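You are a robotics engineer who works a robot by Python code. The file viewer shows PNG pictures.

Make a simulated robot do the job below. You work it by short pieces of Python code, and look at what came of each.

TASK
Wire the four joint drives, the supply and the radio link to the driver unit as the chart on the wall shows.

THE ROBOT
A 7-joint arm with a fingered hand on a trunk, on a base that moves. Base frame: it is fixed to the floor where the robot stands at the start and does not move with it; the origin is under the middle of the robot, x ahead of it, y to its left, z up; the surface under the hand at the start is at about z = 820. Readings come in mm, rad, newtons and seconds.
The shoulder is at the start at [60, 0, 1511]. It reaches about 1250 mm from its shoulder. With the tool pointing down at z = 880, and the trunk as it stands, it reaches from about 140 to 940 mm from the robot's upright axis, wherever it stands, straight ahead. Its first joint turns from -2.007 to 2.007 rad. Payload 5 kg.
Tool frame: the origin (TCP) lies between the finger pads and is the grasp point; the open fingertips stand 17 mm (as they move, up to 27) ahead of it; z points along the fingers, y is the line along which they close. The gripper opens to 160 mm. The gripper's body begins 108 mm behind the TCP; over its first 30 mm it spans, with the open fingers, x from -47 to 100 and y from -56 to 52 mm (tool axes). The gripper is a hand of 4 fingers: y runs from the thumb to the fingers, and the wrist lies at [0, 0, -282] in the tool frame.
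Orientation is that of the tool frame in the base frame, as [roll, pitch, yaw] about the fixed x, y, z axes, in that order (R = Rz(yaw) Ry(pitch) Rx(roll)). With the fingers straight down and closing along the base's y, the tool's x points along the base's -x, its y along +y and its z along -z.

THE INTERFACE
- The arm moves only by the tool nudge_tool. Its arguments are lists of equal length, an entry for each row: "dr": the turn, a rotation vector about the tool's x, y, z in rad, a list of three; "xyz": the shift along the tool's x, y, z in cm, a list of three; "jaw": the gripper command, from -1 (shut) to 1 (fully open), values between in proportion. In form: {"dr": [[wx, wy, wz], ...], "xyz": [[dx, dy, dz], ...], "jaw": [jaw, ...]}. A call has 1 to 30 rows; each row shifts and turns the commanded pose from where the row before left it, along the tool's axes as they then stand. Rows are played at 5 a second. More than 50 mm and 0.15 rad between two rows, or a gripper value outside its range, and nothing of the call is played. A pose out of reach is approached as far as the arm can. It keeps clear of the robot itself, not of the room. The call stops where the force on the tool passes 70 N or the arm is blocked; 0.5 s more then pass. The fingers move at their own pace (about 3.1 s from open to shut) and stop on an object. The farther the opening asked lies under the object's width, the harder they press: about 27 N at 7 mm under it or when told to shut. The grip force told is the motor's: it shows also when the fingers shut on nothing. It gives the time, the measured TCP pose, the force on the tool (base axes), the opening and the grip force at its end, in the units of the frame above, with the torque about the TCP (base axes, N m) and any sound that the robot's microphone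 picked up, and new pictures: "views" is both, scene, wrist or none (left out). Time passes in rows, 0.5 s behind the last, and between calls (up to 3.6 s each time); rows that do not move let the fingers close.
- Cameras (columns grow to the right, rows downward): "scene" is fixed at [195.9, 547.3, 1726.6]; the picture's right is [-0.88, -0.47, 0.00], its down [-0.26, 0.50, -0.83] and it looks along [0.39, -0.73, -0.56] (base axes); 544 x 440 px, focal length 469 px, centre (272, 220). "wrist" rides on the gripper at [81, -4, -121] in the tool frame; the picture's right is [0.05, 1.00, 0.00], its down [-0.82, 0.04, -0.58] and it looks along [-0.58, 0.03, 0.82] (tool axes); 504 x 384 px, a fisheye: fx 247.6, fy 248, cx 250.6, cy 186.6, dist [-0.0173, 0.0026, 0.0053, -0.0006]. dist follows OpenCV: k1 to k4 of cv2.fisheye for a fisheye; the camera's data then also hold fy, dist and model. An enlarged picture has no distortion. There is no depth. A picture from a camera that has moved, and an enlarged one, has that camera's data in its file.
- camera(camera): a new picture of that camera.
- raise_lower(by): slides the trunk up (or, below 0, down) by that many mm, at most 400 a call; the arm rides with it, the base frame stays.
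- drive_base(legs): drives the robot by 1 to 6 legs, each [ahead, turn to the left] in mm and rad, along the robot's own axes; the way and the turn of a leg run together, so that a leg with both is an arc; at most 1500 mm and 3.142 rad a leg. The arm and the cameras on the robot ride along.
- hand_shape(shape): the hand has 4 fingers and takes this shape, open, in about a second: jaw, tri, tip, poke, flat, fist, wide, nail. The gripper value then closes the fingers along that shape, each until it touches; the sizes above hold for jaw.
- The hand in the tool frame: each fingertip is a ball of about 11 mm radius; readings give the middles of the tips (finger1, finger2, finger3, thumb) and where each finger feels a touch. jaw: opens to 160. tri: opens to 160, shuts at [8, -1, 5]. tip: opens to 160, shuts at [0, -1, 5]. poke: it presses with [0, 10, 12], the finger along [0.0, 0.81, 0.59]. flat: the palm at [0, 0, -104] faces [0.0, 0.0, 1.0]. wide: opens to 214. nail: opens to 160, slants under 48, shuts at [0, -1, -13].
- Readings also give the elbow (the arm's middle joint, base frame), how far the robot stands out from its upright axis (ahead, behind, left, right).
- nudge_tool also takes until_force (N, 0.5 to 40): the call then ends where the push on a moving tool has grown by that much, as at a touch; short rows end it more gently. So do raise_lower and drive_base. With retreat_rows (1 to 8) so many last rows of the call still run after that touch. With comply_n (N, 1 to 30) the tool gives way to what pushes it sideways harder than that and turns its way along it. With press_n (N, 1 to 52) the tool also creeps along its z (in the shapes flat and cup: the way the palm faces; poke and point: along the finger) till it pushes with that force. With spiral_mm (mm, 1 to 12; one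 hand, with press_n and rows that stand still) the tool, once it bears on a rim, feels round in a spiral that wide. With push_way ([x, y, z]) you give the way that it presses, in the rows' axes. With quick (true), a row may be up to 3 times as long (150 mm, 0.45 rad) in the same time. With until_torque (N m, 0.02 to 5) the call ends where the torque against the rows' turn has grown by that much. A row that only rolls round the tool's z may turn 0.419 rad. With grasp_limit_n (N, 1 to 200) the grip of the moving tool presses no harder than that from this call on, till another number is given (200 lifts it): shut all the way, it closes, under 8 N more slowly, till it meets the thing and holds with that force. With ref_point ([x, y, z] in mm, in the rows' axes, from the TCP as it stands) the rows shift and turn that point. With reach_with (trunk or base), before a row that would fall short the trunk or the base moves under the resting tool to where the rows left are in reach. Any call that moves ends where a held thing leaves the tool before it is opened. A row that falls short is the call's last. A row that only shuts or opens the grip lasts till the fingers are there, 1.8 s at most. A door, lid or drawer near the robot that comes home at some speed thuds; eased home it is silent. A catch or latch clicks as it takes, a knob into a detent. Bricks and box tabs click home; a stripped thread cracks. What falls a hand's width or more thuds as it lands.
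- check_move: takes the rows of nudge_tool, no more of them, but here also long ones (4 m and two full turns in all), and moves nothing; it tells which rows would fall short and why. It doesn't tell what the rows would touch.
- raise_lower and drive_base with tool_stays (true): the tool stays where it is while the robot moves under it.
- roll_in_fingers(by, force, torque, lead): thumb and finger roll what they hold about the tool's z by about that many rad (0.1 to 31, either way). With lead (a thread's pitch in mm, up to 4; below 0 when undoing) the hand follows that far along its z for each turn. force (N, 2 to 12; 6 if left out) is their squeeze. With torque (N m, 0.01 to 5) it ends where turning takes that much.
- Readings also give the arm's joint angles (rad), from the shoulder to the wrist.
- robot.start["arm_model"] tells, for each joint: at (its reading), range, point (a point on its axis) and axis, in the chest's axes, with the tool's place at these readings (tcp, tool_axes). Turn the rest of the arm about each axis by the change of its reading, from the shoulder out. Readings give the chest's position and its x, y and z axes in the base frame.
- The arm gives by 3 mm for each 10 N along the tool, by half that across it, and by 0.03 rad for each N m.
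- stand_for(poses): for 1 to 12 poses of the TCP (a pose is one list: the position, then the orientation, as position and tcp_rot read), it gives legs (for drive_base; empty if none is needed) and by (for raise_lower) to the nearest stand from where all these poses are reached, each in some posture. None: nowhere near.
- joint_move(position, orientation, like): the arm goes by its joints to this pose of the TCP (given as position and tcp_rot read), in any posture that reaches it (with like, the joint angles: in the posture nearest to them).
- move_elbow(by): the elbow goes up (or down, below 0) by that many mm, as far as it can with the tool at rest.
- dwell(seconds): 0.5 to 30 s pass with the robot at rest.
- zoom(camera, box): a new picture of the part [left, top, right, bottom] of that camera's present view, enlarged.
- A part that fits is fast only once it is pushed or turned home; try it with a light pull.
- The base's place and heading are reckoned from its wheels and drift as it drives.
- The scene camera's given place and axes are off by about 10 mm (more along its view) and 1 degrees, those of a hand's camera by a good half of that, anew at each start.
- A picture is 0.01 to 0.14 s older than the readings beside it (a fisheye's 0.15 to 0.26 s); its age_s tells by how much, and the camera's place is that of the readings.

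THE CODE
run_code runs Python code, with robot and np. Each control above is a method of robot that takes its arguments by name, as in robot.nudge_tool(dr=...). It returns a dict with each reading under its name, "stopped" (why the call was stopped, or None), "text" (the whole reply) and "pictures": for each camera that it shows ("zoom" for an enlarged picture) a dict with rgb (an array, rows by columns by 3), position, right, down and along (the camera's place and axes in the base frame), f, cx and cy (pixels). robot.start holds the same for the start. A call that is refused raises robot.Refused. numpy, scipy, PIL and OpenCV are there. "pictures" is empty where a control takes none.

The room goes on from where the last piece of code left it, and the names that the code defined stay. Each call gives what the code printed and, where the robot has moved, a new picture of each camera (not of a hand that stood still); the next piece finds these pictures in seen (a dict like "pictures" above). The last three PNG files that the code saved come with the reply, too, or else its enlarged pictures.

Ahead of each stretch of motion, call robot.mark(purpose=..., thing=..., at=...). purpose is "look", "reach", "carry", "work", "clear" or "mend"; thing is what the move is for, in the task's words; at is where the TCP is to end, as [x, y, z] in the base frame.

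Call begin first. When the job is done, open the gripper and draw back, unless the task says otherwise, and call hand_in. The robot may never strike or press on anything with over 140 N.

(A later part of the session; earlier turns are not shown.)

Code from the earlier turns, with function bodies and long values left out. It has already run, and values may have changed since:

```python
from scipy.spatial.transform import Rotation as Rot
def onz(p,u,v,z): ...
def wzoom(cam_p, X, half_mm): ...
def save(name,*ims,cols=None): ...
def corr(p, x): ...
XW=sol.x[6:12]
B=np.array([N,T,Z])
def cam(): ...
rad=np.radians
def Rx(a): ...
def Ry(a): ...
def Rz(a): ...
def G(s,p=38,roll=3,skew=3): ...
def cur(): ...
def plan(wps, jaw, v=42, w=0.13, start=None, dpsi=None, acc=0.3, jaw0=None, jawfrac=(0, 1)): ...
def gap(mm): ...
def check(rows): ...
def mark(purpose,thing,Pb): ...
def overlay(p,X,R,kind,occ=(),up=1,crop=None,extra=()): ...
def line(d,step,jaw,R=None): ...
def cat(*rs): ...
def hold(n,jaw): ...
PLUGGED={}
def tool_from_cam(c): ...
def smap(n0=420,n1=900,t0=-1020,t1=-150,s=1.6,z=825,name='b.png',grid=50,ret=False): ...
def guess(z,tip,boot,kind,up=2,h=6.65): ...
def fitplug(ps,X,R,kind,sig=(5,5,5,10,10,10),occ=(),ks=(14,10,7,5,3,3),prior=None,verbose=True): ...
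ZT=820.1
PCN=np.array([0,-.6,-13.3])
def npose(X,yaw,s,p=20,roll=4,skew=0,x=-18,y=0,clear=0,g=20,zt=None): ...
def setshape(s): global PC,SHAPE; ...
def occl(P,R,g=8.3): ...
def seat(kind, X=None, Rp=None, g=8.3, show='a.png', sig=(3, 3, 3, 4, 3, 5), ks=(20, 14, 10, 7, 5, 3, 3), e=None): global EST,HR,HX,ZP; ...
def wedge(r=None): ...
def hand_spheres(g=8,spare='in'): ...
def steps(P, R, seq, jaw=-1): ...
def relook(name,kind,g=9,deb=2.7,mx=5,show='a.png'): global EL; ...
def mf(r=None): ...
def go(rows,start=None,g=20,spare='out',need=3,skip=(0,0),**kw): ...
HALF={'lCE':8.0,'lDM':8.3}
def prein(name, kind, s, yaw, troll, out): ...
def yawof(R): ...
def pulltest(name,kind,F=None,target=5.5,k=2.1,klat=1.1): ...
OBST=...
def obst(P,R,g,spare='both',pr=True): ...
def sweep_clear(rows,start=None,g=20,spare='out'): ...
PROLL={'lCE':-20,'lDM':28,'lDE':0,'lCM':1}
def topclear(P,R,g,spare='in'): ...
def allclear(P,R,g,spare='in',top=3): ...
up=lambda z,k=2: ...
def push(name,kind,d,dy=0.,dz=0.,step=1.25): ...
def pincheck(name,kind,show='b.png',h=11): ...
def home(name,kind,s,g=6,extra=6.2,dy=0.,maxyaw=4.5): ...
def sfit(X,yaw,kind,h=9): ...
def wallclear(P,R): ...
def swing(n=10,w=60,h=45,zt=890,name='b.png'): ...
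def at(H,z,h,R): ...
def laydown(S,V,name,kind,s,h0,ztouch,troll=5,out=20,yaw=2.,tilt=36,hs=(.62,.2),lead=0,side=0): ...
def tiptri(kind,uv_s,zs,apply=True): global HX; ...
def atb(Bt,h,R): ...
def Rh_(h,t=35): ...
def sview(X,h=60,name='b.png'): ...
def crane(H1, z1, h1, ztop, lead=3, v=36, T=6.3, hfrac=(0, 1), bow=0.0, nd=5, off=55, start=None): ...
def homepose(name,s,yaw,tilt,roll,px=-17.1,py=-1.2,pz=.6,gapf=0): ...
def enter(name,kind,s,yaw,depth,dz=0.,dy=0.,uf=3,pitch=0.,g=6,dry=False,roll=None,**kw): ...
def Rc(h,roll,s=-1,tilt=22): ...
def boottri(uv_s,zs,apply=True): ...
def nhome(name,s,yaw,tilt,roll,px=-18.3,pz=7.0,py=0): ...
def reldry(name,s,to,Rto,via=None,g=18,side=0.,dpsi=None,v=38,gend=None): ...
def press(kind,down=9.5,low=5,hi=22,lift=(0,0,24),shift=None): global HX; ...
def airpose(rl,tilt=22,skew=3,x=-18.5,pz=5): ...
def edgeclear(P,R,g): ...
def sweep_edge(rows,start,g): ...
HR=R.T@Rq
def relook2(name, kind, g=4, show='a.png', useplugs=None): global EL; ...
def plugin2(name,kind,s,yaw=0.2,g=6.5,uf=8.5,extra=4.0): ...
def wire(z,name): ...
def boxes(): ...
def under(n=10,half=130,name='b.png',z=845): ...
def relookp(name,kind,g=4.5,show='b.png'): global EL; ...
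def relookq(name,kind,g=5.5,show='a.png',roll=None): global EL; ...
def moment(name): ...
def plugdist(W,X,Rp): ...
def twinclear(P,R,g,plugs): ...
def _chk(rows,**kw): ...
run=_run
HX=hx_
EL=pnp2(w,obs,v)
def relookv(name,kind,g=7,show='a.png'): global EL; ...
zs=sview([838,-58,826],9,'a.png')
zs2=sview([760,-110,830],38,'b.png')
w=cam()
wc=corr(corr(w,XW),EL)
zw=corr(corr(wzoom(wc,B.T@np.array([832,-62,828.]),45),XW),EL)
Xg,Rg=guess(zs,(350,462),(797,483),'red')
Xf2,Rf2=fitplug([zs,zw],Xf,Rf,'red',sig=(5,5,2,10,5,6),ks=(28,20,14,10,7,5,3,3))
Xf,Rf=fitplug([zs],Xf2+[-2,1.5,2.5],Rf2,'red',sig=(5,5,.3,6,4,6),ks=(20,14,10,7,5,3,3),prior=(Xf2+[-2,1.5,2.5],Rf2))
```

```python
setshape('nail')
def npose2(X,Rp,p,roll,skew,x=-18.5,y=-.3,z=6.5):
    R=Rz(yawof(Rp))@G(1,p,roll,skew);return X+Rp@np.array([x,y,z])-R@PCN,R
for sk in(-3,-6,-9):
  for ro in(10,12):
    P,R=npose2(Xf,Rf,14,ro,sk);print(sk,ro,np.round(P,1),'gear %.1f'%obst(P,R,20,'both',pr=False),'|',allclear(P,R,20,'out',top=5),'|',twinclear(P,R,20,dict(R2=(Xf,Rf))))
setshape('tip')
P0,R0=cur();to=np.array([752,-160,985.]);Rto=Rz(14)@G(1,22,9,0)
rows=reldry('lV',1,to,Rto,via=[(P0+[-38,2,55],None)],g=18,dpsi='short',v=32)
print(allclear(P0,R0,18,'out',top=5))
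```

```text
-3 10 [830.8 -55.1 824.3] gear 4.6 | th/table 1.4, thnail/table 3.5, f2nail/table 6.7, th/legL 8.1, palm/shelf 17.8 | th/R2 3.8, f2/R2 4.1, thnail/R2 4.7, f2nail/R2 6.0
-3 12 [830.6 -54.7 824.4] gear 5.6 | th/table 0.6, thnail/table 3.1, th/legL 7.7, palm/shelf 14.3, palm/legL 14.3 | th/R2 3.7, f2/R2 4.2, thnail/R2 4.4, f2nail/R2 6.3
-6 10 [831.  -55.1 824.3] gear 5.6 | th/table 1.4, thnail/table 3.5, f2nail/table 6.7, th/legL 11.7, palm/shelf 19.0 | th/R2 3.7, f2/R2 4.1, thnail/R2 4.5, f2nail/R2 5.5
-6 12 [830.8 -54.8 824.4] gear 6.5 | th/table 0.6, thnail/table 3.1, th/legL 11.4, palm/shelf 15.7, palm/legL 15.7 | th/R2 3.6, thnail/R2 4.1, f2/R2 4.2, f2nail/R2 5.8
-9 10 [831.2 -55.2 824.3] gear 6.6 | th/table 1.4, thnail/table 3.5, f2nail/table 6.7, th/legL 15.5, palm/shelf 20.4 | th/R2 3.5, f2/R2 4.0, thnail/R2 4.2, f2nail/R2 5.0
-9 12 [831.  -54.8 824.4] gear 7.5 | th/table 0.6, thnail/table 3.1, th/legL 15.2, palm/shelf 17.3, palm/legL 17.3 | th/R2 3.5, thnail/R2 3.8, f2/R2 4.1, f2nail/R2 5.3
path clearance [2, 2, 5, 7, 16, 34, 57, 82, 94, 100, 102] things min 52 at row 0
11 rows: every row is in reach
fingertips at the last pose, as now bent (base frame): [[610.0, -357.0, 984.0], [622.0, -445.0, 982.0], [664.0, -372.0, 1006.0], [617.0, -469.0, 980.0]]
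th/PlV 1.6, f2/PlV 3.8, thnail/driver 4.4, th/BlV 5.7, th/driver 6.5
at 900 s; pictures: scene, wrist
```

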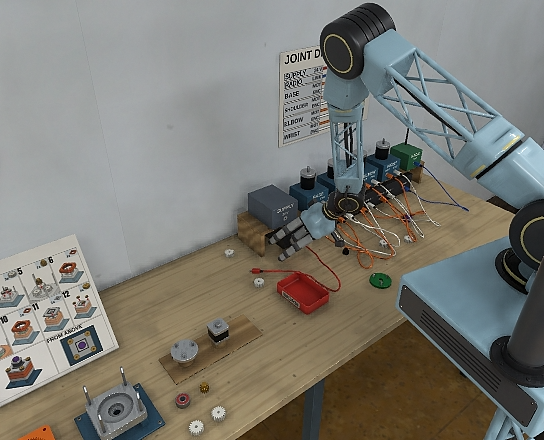

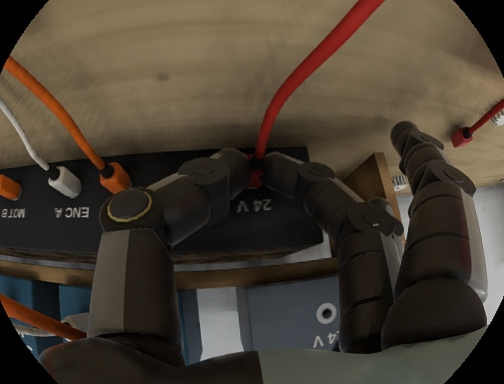

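```python
mark('clear','plug in 24 V',to);r=run(rows)
THING='red plug for SUPPLY 24 V';setshape('nail')
Pg,Rg_=npose2(Xf,Rf,14,11,-6);Pl=Pg+[-6,2,42]
rows=plan([(Pl+[-22,-8,42],Rg_),(Pl,Rg_)],gap(20),v=15,w=.06,acc=.3,dpsi='short');n=len(rows['dr'])
p,R=cur();o=[]
for k,(d,x) in enumerate(zip(rows['dr'],rows['xyz'])):
    p=p+R@np.array(x)*10;R=R@Rot.from_rotvec(d).as_matrix();gk=max(20,160-10*k);o.append((round(topclear(p,R,gk,'out')[0]),round(obst(p,R,gk,'both',pr=False))))
print(n,o);c_=check(rows)
if n>=14 and np.min(o)>10 and 'every row' in c_['text']:
    mark('reach',THING,Pg);LAST=robot.hand_shape(shape='nail');r=run(rows)
    w=cam();wc=corr(w,XW);EST=tool_from_cam(wc);ZP=corr(wzoom(wc,B.T@(Xf-13*Rf[:,0]),38),XW)
    Xw,Rw=fitplug([ZP],Xf,Rf,'red',sig=(5,5,.5,3,2,4),occ=occl(*EST,20),ks=(30,20,14,10,7,5,3,3));save('a.png',overlay(ZP,Xw,Rw,'red',up=2));print(EST[0],cur()[0])
```

```text
t 902.8 P [ 751.5 -160.3  985.8] psi 12.0 F [ 0.2 -0.6 -0.1] gap 18.1 0.1 q [-0.25  0.62 -0.11  2.23  1.76  0.3   2.77] ch 1291.6 stopped: None
   > joints allow a turn about the tool's z of: [1.396, -5.934]
15 [(69, 121), (72, 119), (76, 115), (69, 111), (62, 108), (55, 103), (49, 98), (42, 93), (35, 88), (28, 81), (22, 75), (19, 61), (17, 48), (17, 40), (17, 37)]
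15 rows: every row is in reach
fingertips at the last pose, as now bent (base frame): [[685.0, -270.0, 896.0], [729.0, -367.0, 863.0], [744.0, -269.0, 908.0], [732.0, -408.0, 857.0]]
t 908.7 P [824.6 -53.2 864.4] psi 28.1 F [-0.1  0.   0.5] gap 20.9 0.2 q [ 0.27  1.16  0.77  1.83  2.   -0.44  2.05] ch 1292.5 stopped: None
   > joints allow a turn about the tool's z of: [1.571, -5.061]
plug [842.7 -48.3 826.4] rpy [ 6.  11.6 34.4] rms 0.28 sd [0.32 0.25 0.44 1.08 0.38 0.3 ]
[824.1 -53.1 864.7] [824.6 -53.2 864.4]
at 909 s; pictures: scene, wrist, a.png
```

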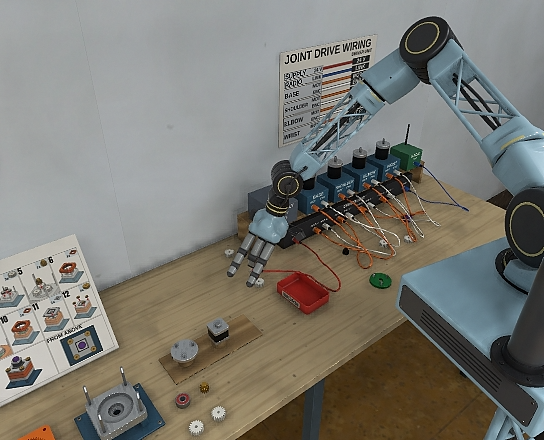

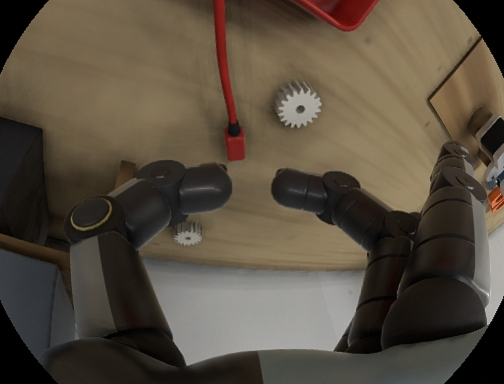

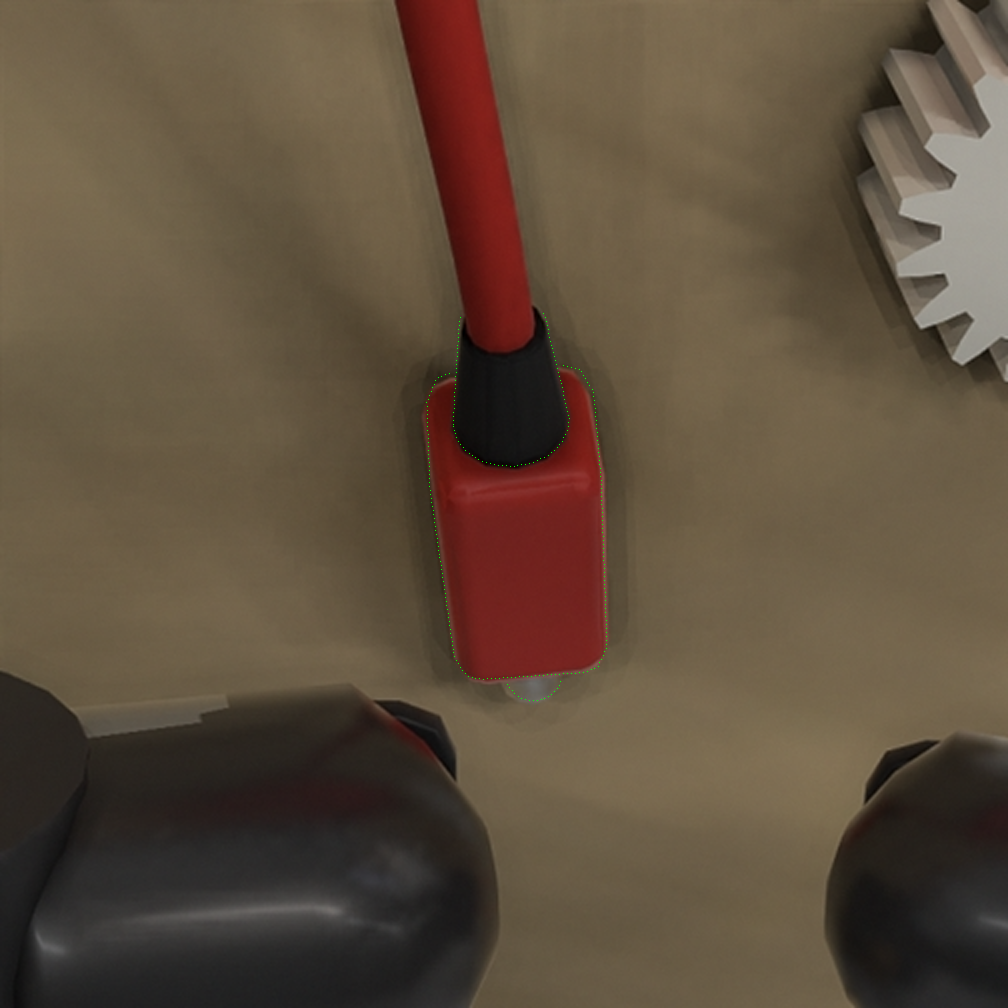

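```python
Xf=np.array([842.7,-48.25,827.]);Rf=Rz(34.9)@Ry(11)@Rx(8)
Pg,Rg_=npose2(Xf,Rf,14,11,-6,x=-18.8,z=8.0);P0,R0=EST
rows=plan([(Pg+[-1,0,18],Rg_),(Pg,Rg_)],gap(20),start=(P0,R0),v=18)
r=go(rows,start=EST,g=20,need=0);mf()
X,Rp=seat('red',Xf,Rf,g=20,sig=(3,3,.5,3,2,3));print(cur()[0],obst(*EST,20,'both'))
zs=sview([815,-50,830],14,'b.png')
```

```text
path clearance [16, 14, 13, 7, 2] things min 7 at row 4
t 910.2 P [830.5 -54.2 826.1] psi 27.8 F [ 0.1 -0.5  0. ] gap 19.8 0.1 q [ 0.24  1.22  0.72  1.78  1.96 -0.39  2.06] ch 1292.5 stopped: None
   > joints allow a turn about the tool's z of: [1.571, -5.061]
   mean F (bench) [ 0.1 -0.5  0. ]
plug [842.8 -48.9 826.4] rpy [ 1.8 12.  33.8] | pinch in plug axes [-18.2  -0.5   8.3] tool y in plug axes (skew,roll) -2.1 10.0 tilt 27.0 | tool [831.1 -54.3 825.7]
   things: f2/gear3 7.2, spare/tray 42.4, sparenail/board 44.7
[830.5 -54.2 826.1] 7.152452239851366
at 910 s; pictures: scene, wrist, a.png, b.png
```

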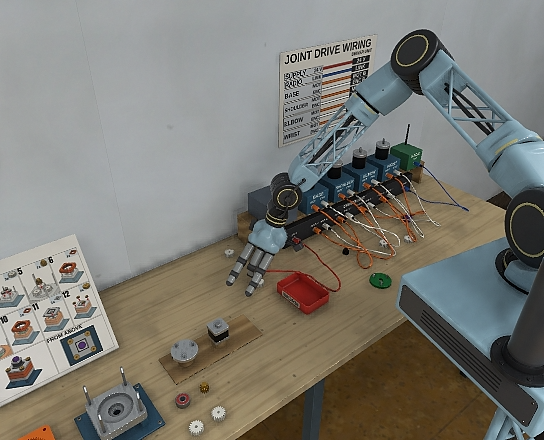

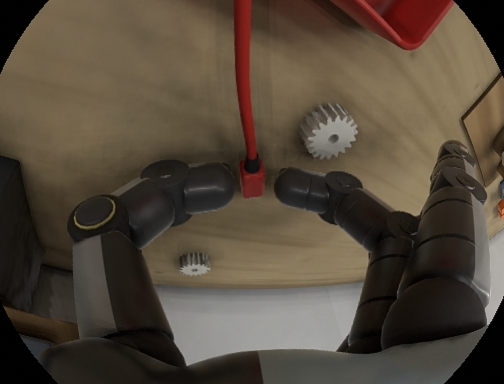

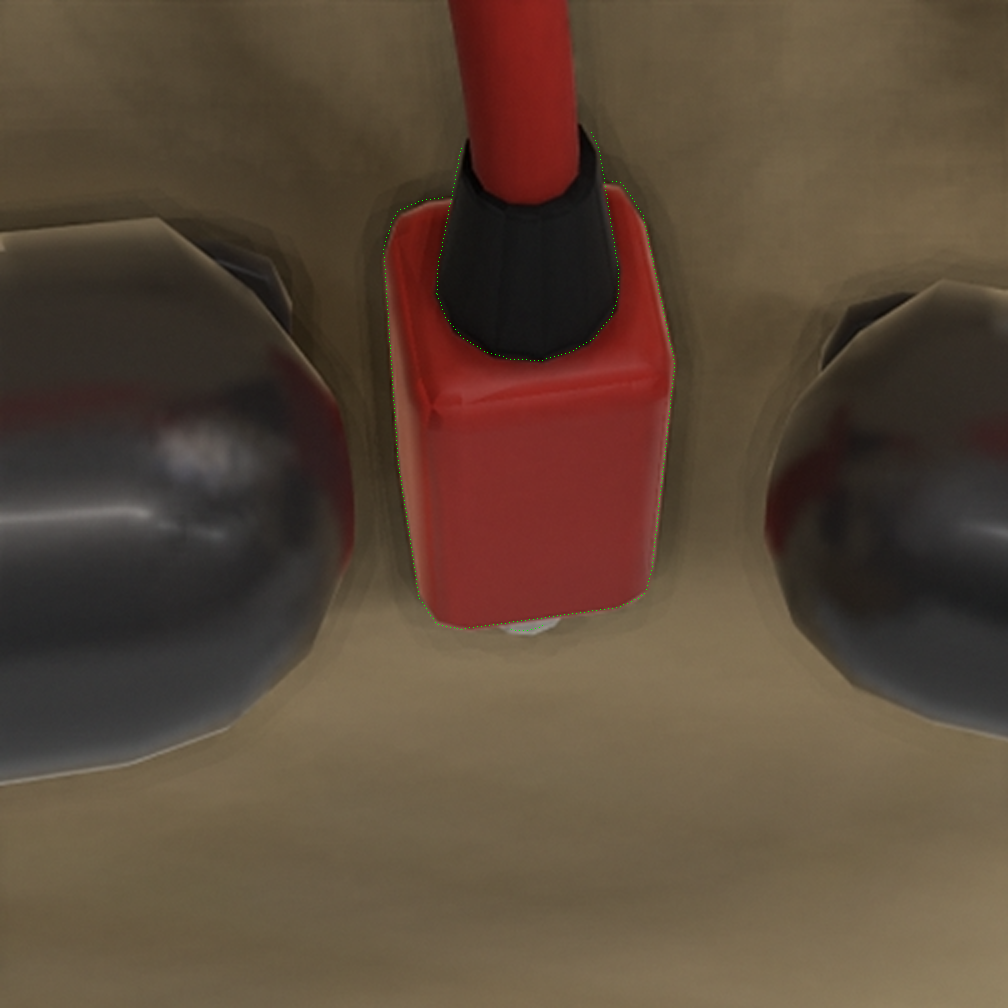

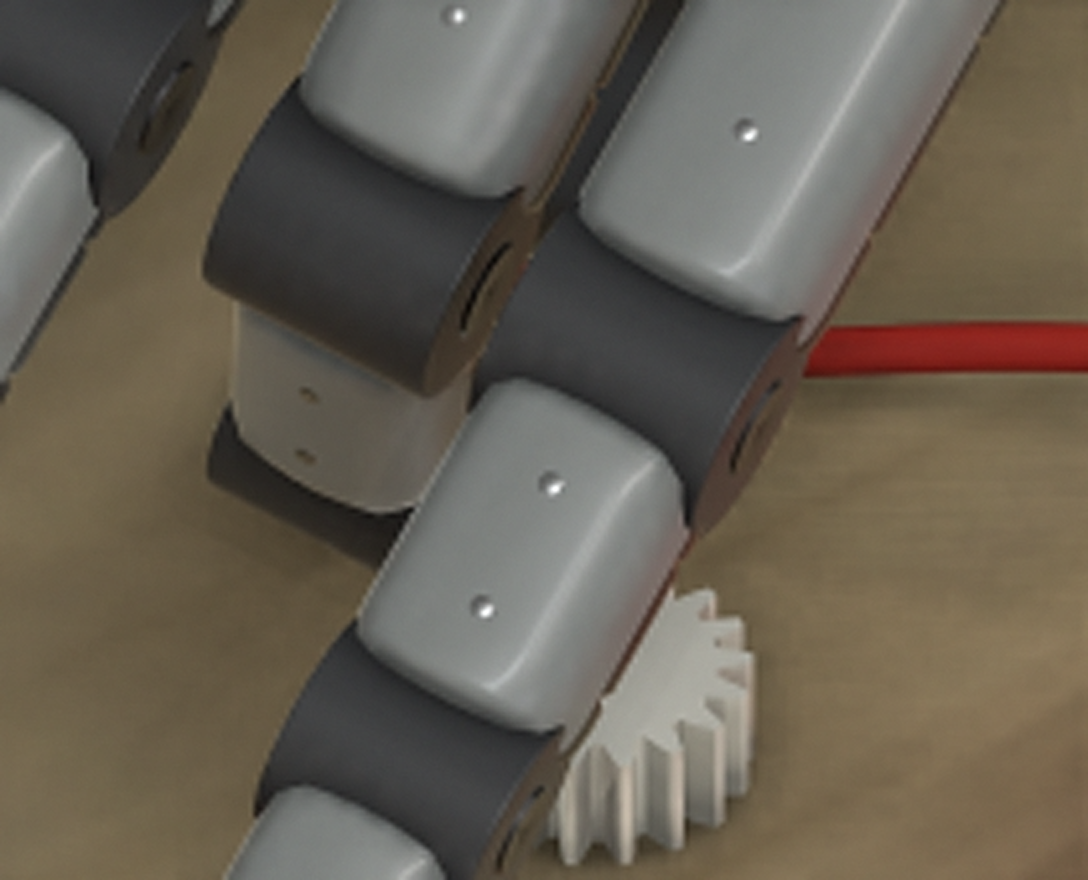

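```python
P0,R0=EST;ax=Rp[:,0];T=Rot.from_rotvec(ax*rad(-2.5)).as_matrix();d=np.array([0,0,-2.0])-.5*ax*[1,1,0]
a,P1,R1=steps(P0,R0,[(d,T)],jaw=gap(20));print(obst(P1,R1,20,'both'),allclear(P1,R1,20,'out'))
X_,Rp_=P0+R0@HX,R0@HR;HX=R1.T@(X_-P1);HR=R1.T@Rz(-6)@Rp_@Rx(5)
rows=cat(a,hold(1,gap(20)),hold(2,-1),plan([(P1+[0,0,10],None),(P1+[-3,0,26],R1)],-1,start=(P1,R1),v=12,acc=.4))
r=run(rows,grasp_limit_n=16);wedge()
X,Rp=seat('red',g=8,sig=(3,3,2,5,4,6),ks=(30,20,14,10,7,5,3,3))
zs=sview([790,-35,830],9,'b.png')
```

```text
things: f2/gear3 4.1, spare/tray 39.2, sparenail/board 41.5
4.1411361557308854 th/table 1.2, thnail/table 3.0, f2nail/table 5.6
t 913.0 P [827.1 -54.5 851.6] psi 28.6 F [ 0.3 -0.7  0.6] gap 8.1 15.9 q [ 0.21  1.14  0.69  1.83  1.93 -0.38  2.13] ch 1292.5 stopped: None
   > touch: [-, [-0.1, 5.3, -13.1], -, [0.6, -7.5, -13.4]]
   > joints allow a turn about the tool's z of: [1.571, -5.236]
   wedge: f2 x 1 z -4 deg (r 7.9) | th x 8 z 12 deg (r 10.0)
plug [841.7 -49.  852.5] rpy [ 4.  11.1 31.6] | pinch in plug axes [-20.3  -0.7   6.5] tool y in plug axes (skew,roll) -0.3 4.7 tilt 25.9 | tool [828.  -55.9 850.1]
at 913 s; pictures: scene, wrist, a.png, b.png
```

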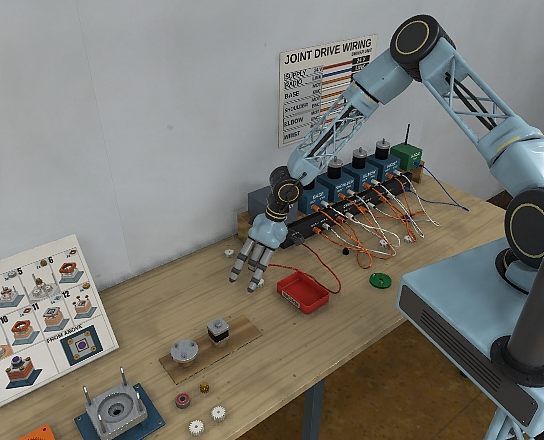

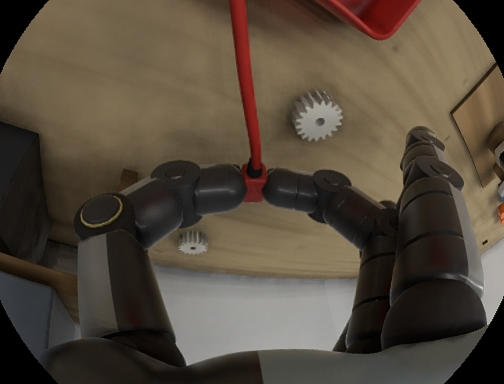

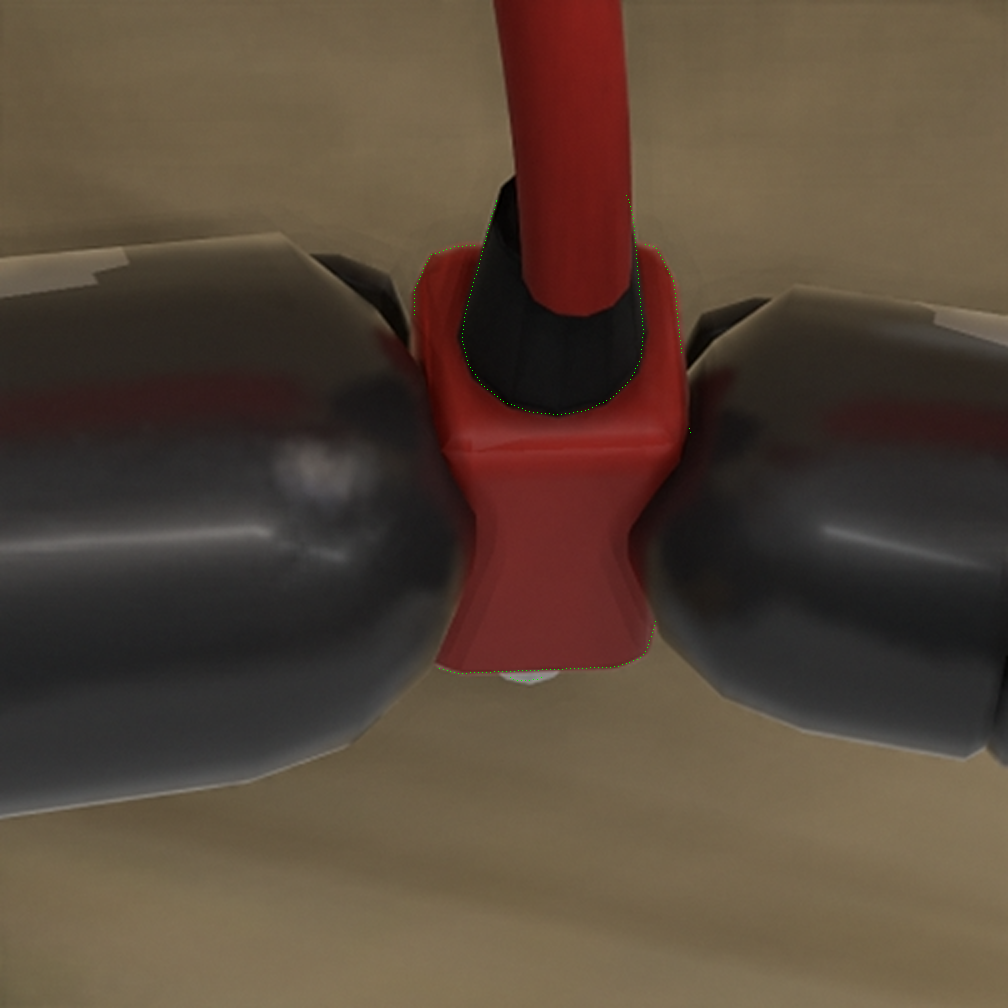

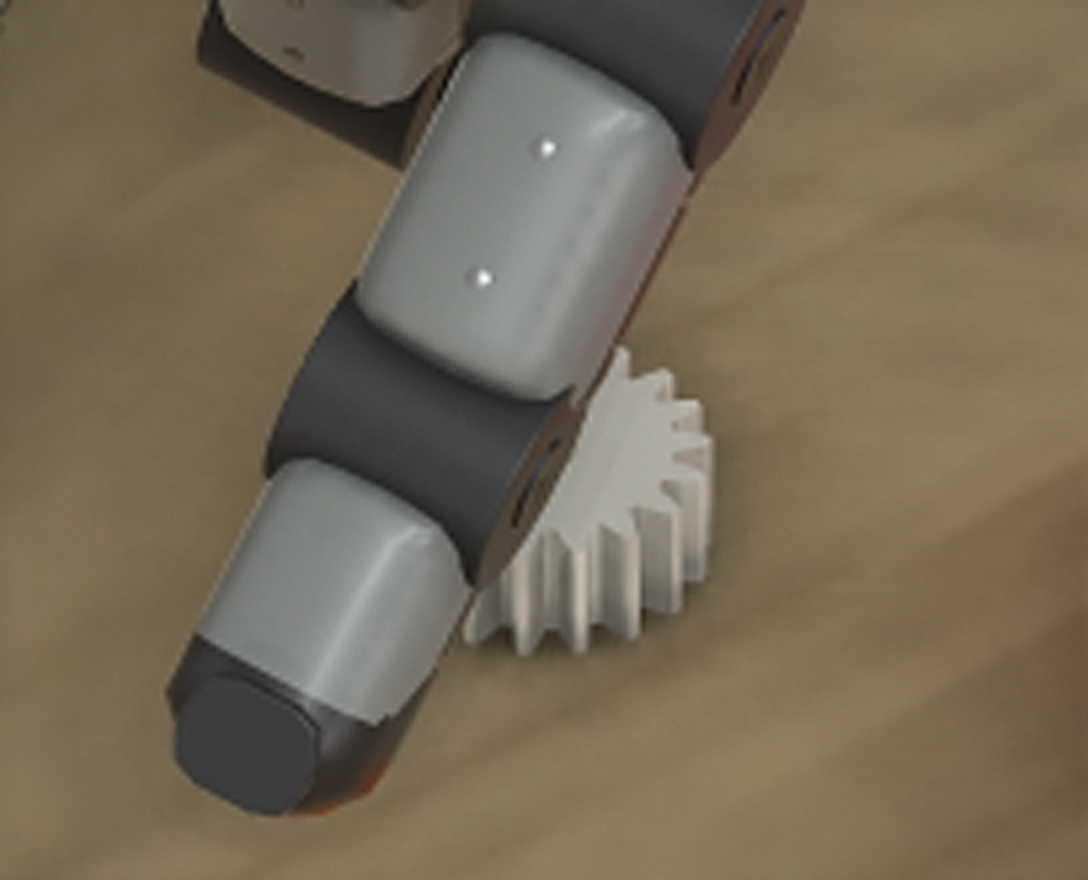

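```python
for roll in(4,6,10,15):
    Pt,Rt=prein('uV','red',1,.3,roll,-9.3);print(roll,allclear(Pt,Rt,7,'in',top=5),'|',allclear(Pt,Rt,18,'out',top=3))
P0,R0=cur();Pt,Rt=prein('uV','red',1,.3,6,14)
wp=[(P0+[-6,-3,45],None),(np.array([800,-110,955.]),Rc(14,7,1,23)),(Pt+[-32,14,16],Rt),(Pt+[-12,1,2],Rt),(Pt,Rt)]
rows=plan(wp,-1,v=22,w=.09,acc=.25,dpsi='short');sweep_clear(rows,None,8,'in');c_=check(rows);print(Pt)
print(robot.check_move(**cat(rows,line([30,0,0],10,-1,Rt)))['text'][:80])
```

```text
4 th/supply 8.4, thnail/supply 9.1, f2nail/supply 9.4, f2/supply 10.2, spare/shelf 26.4 | th/supply 8.4, thnail/supply 9.1, f2nail/supply 9.4
6 th/supply 8.4, thnail/supply 9.1, f2nail/supply 9.4, f2/supply 10.2, th/drv180 26.9 | th/supply 8.4, thnail/supply 9.1, f2nail/supply 9.4
10 th/supply 8.3, thnail/supply 9.1, f2nail/supply 9.4, f2/supply 10.2, th/PuBM 25.9 | th/supply 8.4, thnail/supply 9.1, f2nail/supply 9.4
15 th/supply 8.3, thnail/supply 9.1, f2nail/supply 9.4, f2/supply 10.2, th/PuBM 21.1 | th/supply 8.4, thnail/supply 9.1, f2nail/supply 9.4
path clearance [19, 22, 23, 29, 35, 45, 54, 60, 63, 65, 65, 53, 42, 34, 30] things min 31 at row 0
15 rows: every row is in reach
fingertips at the last pose, as now bent (base frame): [[700.0, -421.0, 929.0], [680.0, -514.0, 944.0], [746.0, -453.0, 951.0], [667.0, -541.0, 943.0]]
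[ 836.6 -199.1  933. ]
every row is in reach
fingertips at the last pose, as now bent (base frame): [[7
at 913 s; pictures: scene, wrist
```

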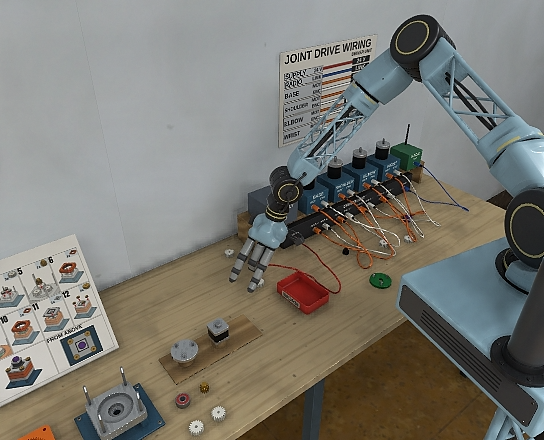

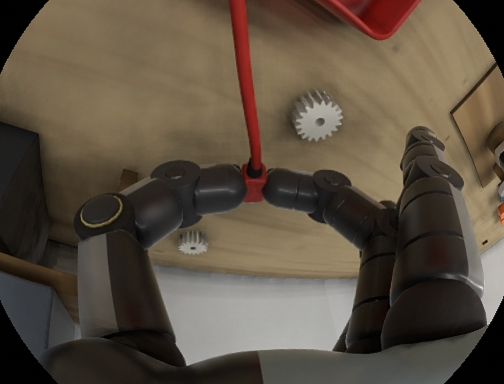

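```python
mark('carry',THING,Pt);r=go(rows,g=8,spare='in')
F0=mf();X,Rp=relook('uV','red',g=7.5,deb=0);zs=pincheck('uV','red',show='b.png');smap(560,1040,-400,320,s=1.8,name='c.png')
```

```text
path clearance [19, 22, 23, 29, 35, 45, 54, 60, 63, 65, 65, 53, 42, 34, 30] things min 31 at row 0
t 916.4 P [ 837.3 -200.   931.9] psi -1.7 F [-0.5 -0.1 -0.9] gap 8.1 16.4 q [-0.29  0.79 -0.15  2.07  2.29  0.26  2.5 ] ch 1292.3 stopped: None
   > touch: [-, [-0.1, 6.1, -13.4], -, [1.2, -7.2, -14.3]]
   > joints allow a turn about the tool's z of: [1.047, -6.283]
   mean F (bench) [-0.5 -0.1 -0.9]
pnp ['uV'] cost 0.2 shift [-0.2 -0.2 -0.6] turn [ 0.07 -0.03  0.  ]
plug [ 849.8 -201.   936.9] rpy [ 1.7 -0.5 -0.1] | pinch in plug axes [-19.1  -0.6   6.2] tool y in plug axes (skew,roll) -0.3 4.2 tilt 25.1 | tool [ 836.4 -199.9  931. ]
tip-socket [-15.3  -0.9  -1.4] face gap 24.8
at 916 s; pictures: scene, wrist, a.png, b.png, c.png
```

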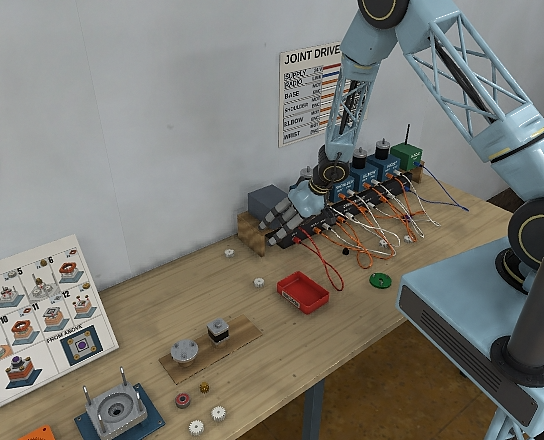

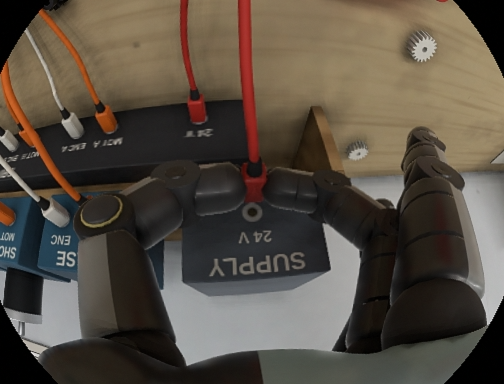

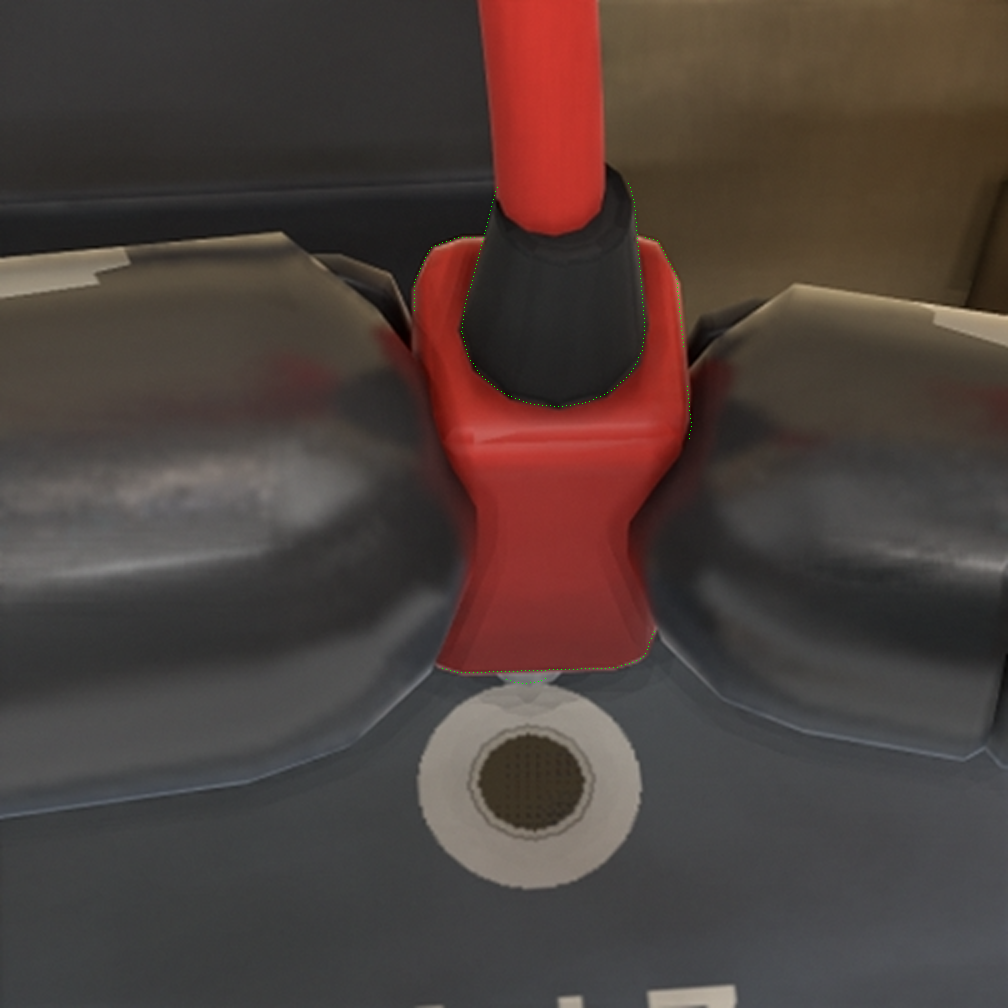

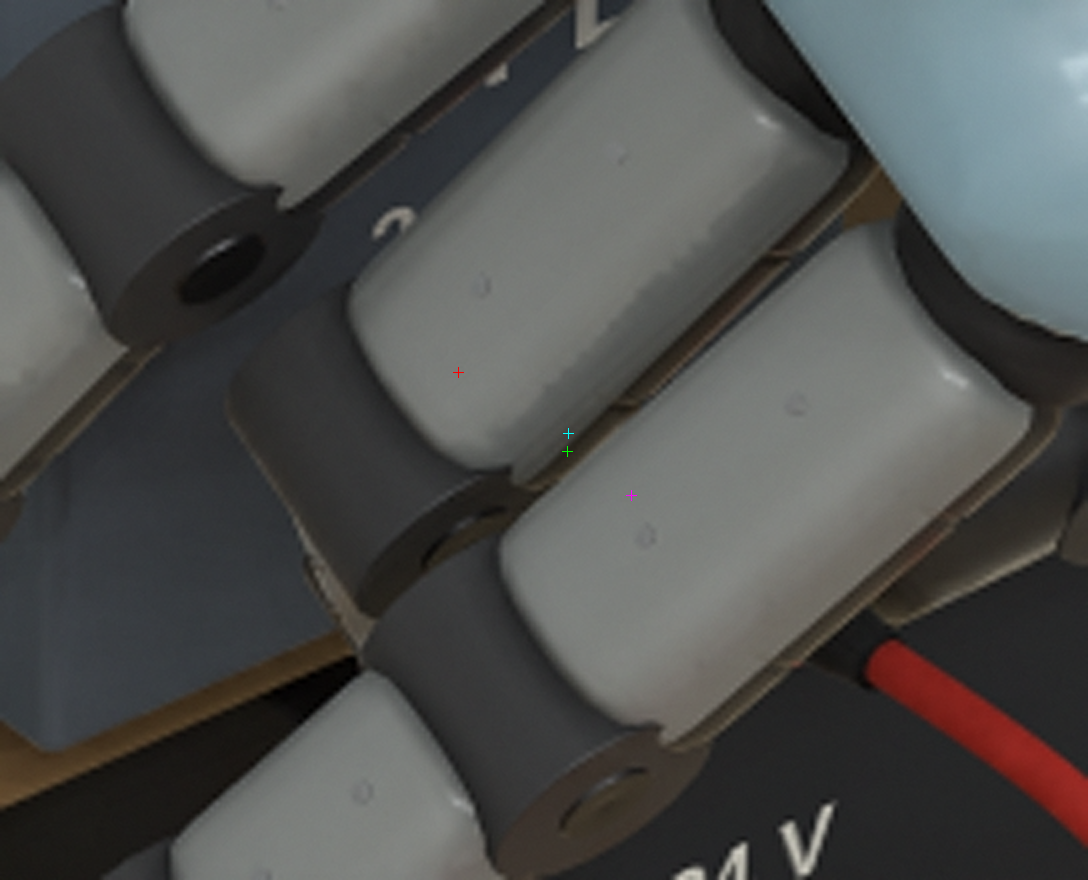

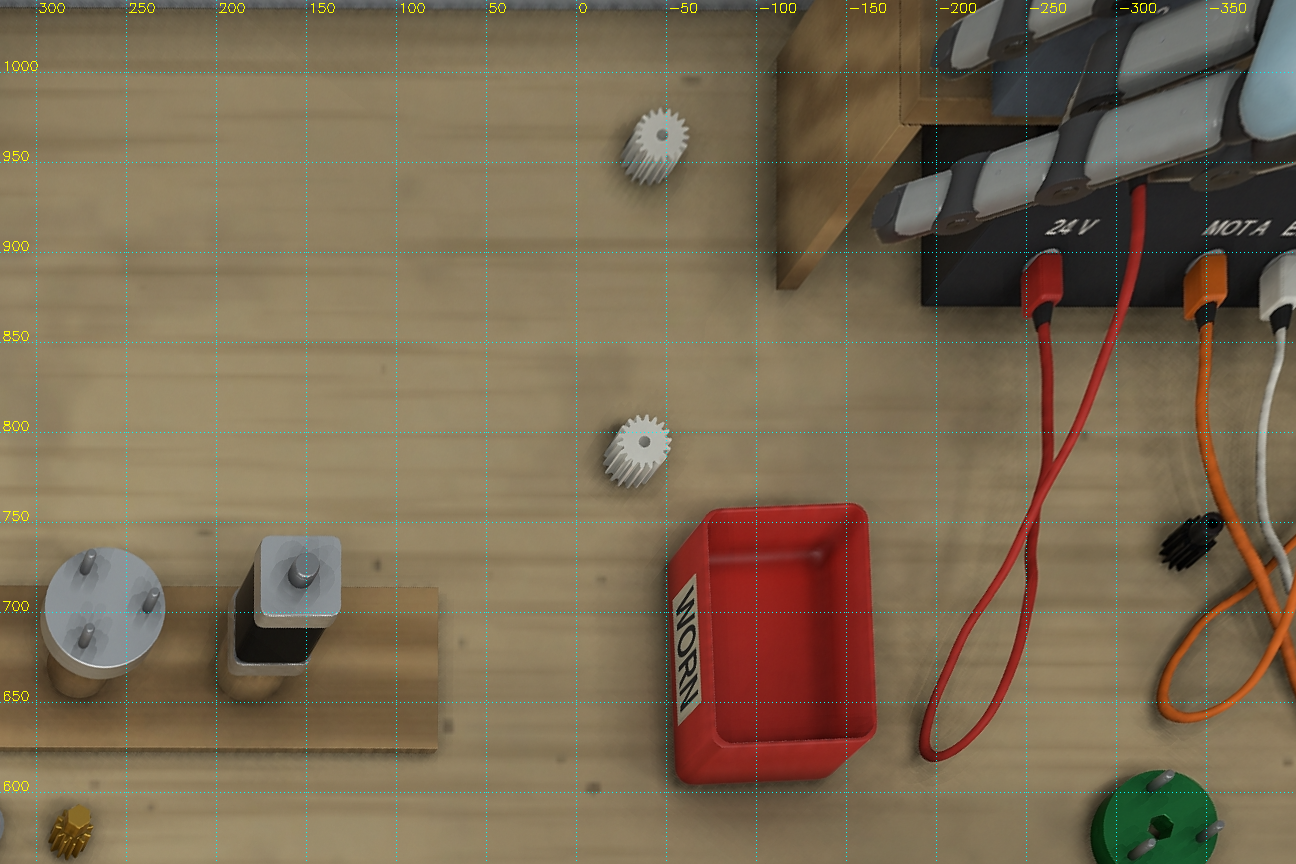

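```python
r=enter('uV','red',1,.0,6.5,uf=8.5,g=7.5,pitch=-.5);moment('uV')
X,Rp=relookq('uV','red',g=7)
```

```text
at the mouth: th/supply 10.1, thnail/supply 10.8, f2nail/supply 11.0, f2/supply 11.8 | home: th/supply 7.1, thnail/supply 7.8, f2nail/supply 8.0
t 919.5 P [ 857.  -198.5  933.6] psi -1.8 F [-7.1  0.9 -0.2] gap 8.2 15.9 q [-0.25  0.8  -0.1   2.02  2.25  0.21  2.52] ch 1292.3 stopped: None
   > mean force: [-5.49, 3.55, 1.02]
   > touch: [-, [-0.9, 6.0, -11.9], -, [1.2, -7.4, -14.7]]
   > joints allow a turn about the tool's z of: [1.047, -6.283]
   mean F (bench) [-6.5  1.   1. ]
   wedge: f2 x -6 z 6 deg (r 7.3) | th x 11 z 4 deg (r 10.0)
   moment at mouth [-2. -5. -5.]
pnp2 ['lAE', 'lAM', 'uBE', 'uBM', 'lV']  cost 2.1 shift [-0.   0.2 -1. ] turn [ 0.09 -0.04 -0.01]
plug [ 870.  -199.9  938. ] rpy [1.8 0.7 1. ] | pinch in plug axes [-19.5  -0.8   6.4] tool y in plug axes (skew,roll) -1.3 4.2 tilt 26.4 | tool [ 856.4 -199.4  932.7]
tip-socket [ 4.9  0.4 -0.4] face [-4.6  0.2 -0.3]
at 920 s; pictures: scene, wrist, a.png
```

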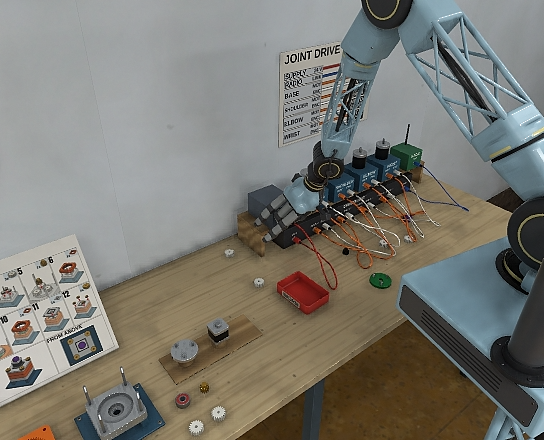

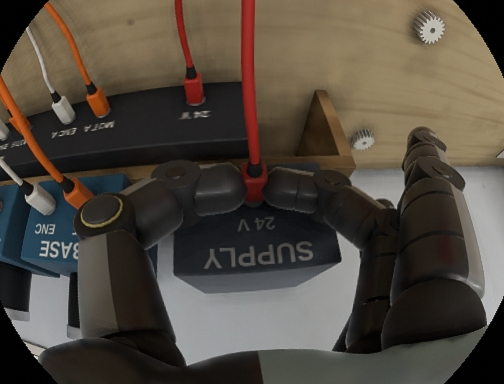

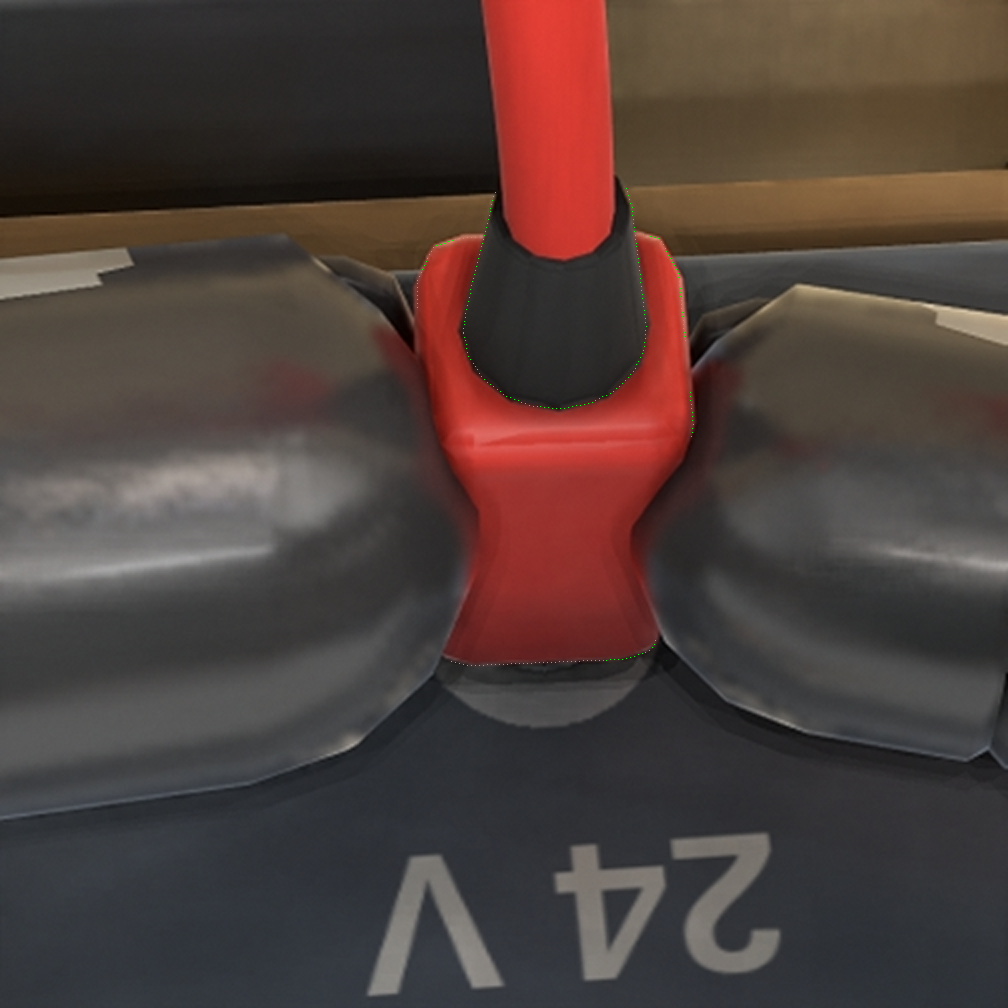

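```python
r,F=push('uV','red',4.6+3.8,dy=.3,dz=-.5);moment('uV')
X,Rp=relookq('uV','red',g=6.5,show='b.png')
if 'snap' in r['text'] or 'click' in r['text']: F=pulltest('uV','red',F=F-F0*[0,1,1],target=4.8,klat=2.2)
```

```text
t 921.4 P [ 861.9 -197.3  933.5] psi -1.7 F [-12.8   2.9   0.1] gap 8.0 27.0 q [-0.23  0.81 -0.08  2.    2.23  0.2   2.53] ch 1291.9 stopped: None
   > mean force: [-10.24, 7.53, 0.16]
   > touch: [-, [-2.6, 6.1, -11.0], -, [1.2, -6.6, -12.7]]
   > joints allow a turn about the tool's z of: [1.047, -6.283]
   > heard: snap
   mean F (bench) [-12.4   2.6   0.2]
   moment at mouth [ 18. -67.  40.]
pnp2 ['lAE', 'lAM', 'uBE', 'uBM', 'lV']  cost 2.3 shift [ 0.   0.1 -0.9] turn [ 0.06 -0.03 -0.08]
plug [ 875.4 -199.7  938.1] rpy [ 2.7  0.9 -0.7] | pinch in plug axes [-18.8  -0.9   6. ] tool y in plug axes (skew,roll) 0.5 3.3 tilt 26.6 | tool [ 862.5 -198.8  932.5]
tip-socket [10.3  0.3 -0.3] face [ 0.8  0.4 -0.2]
t 922.5 P [ 860.4 -199.   932.9] psi -1.8 F [ 3.6  1.  -0.2] gap 6.3 27.2 q [-0.24  0.81 -0.09  2.01  2.24  0.2   2.53] ch 1292.4 stopped: None
   > mean force: [3.81, -0.6, -0.39]
   > touch: [-, [-1.6, 6.0, -12.2], -, [0.9, -7.1, -12.1]]
   > joints allow a turn about the tool's z of: [1.047, -6.283]
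   mean F (bench) [ 3.7  1.  -0.4]
at 923 s; pictures: scene, wrist, b.png, a.png
```

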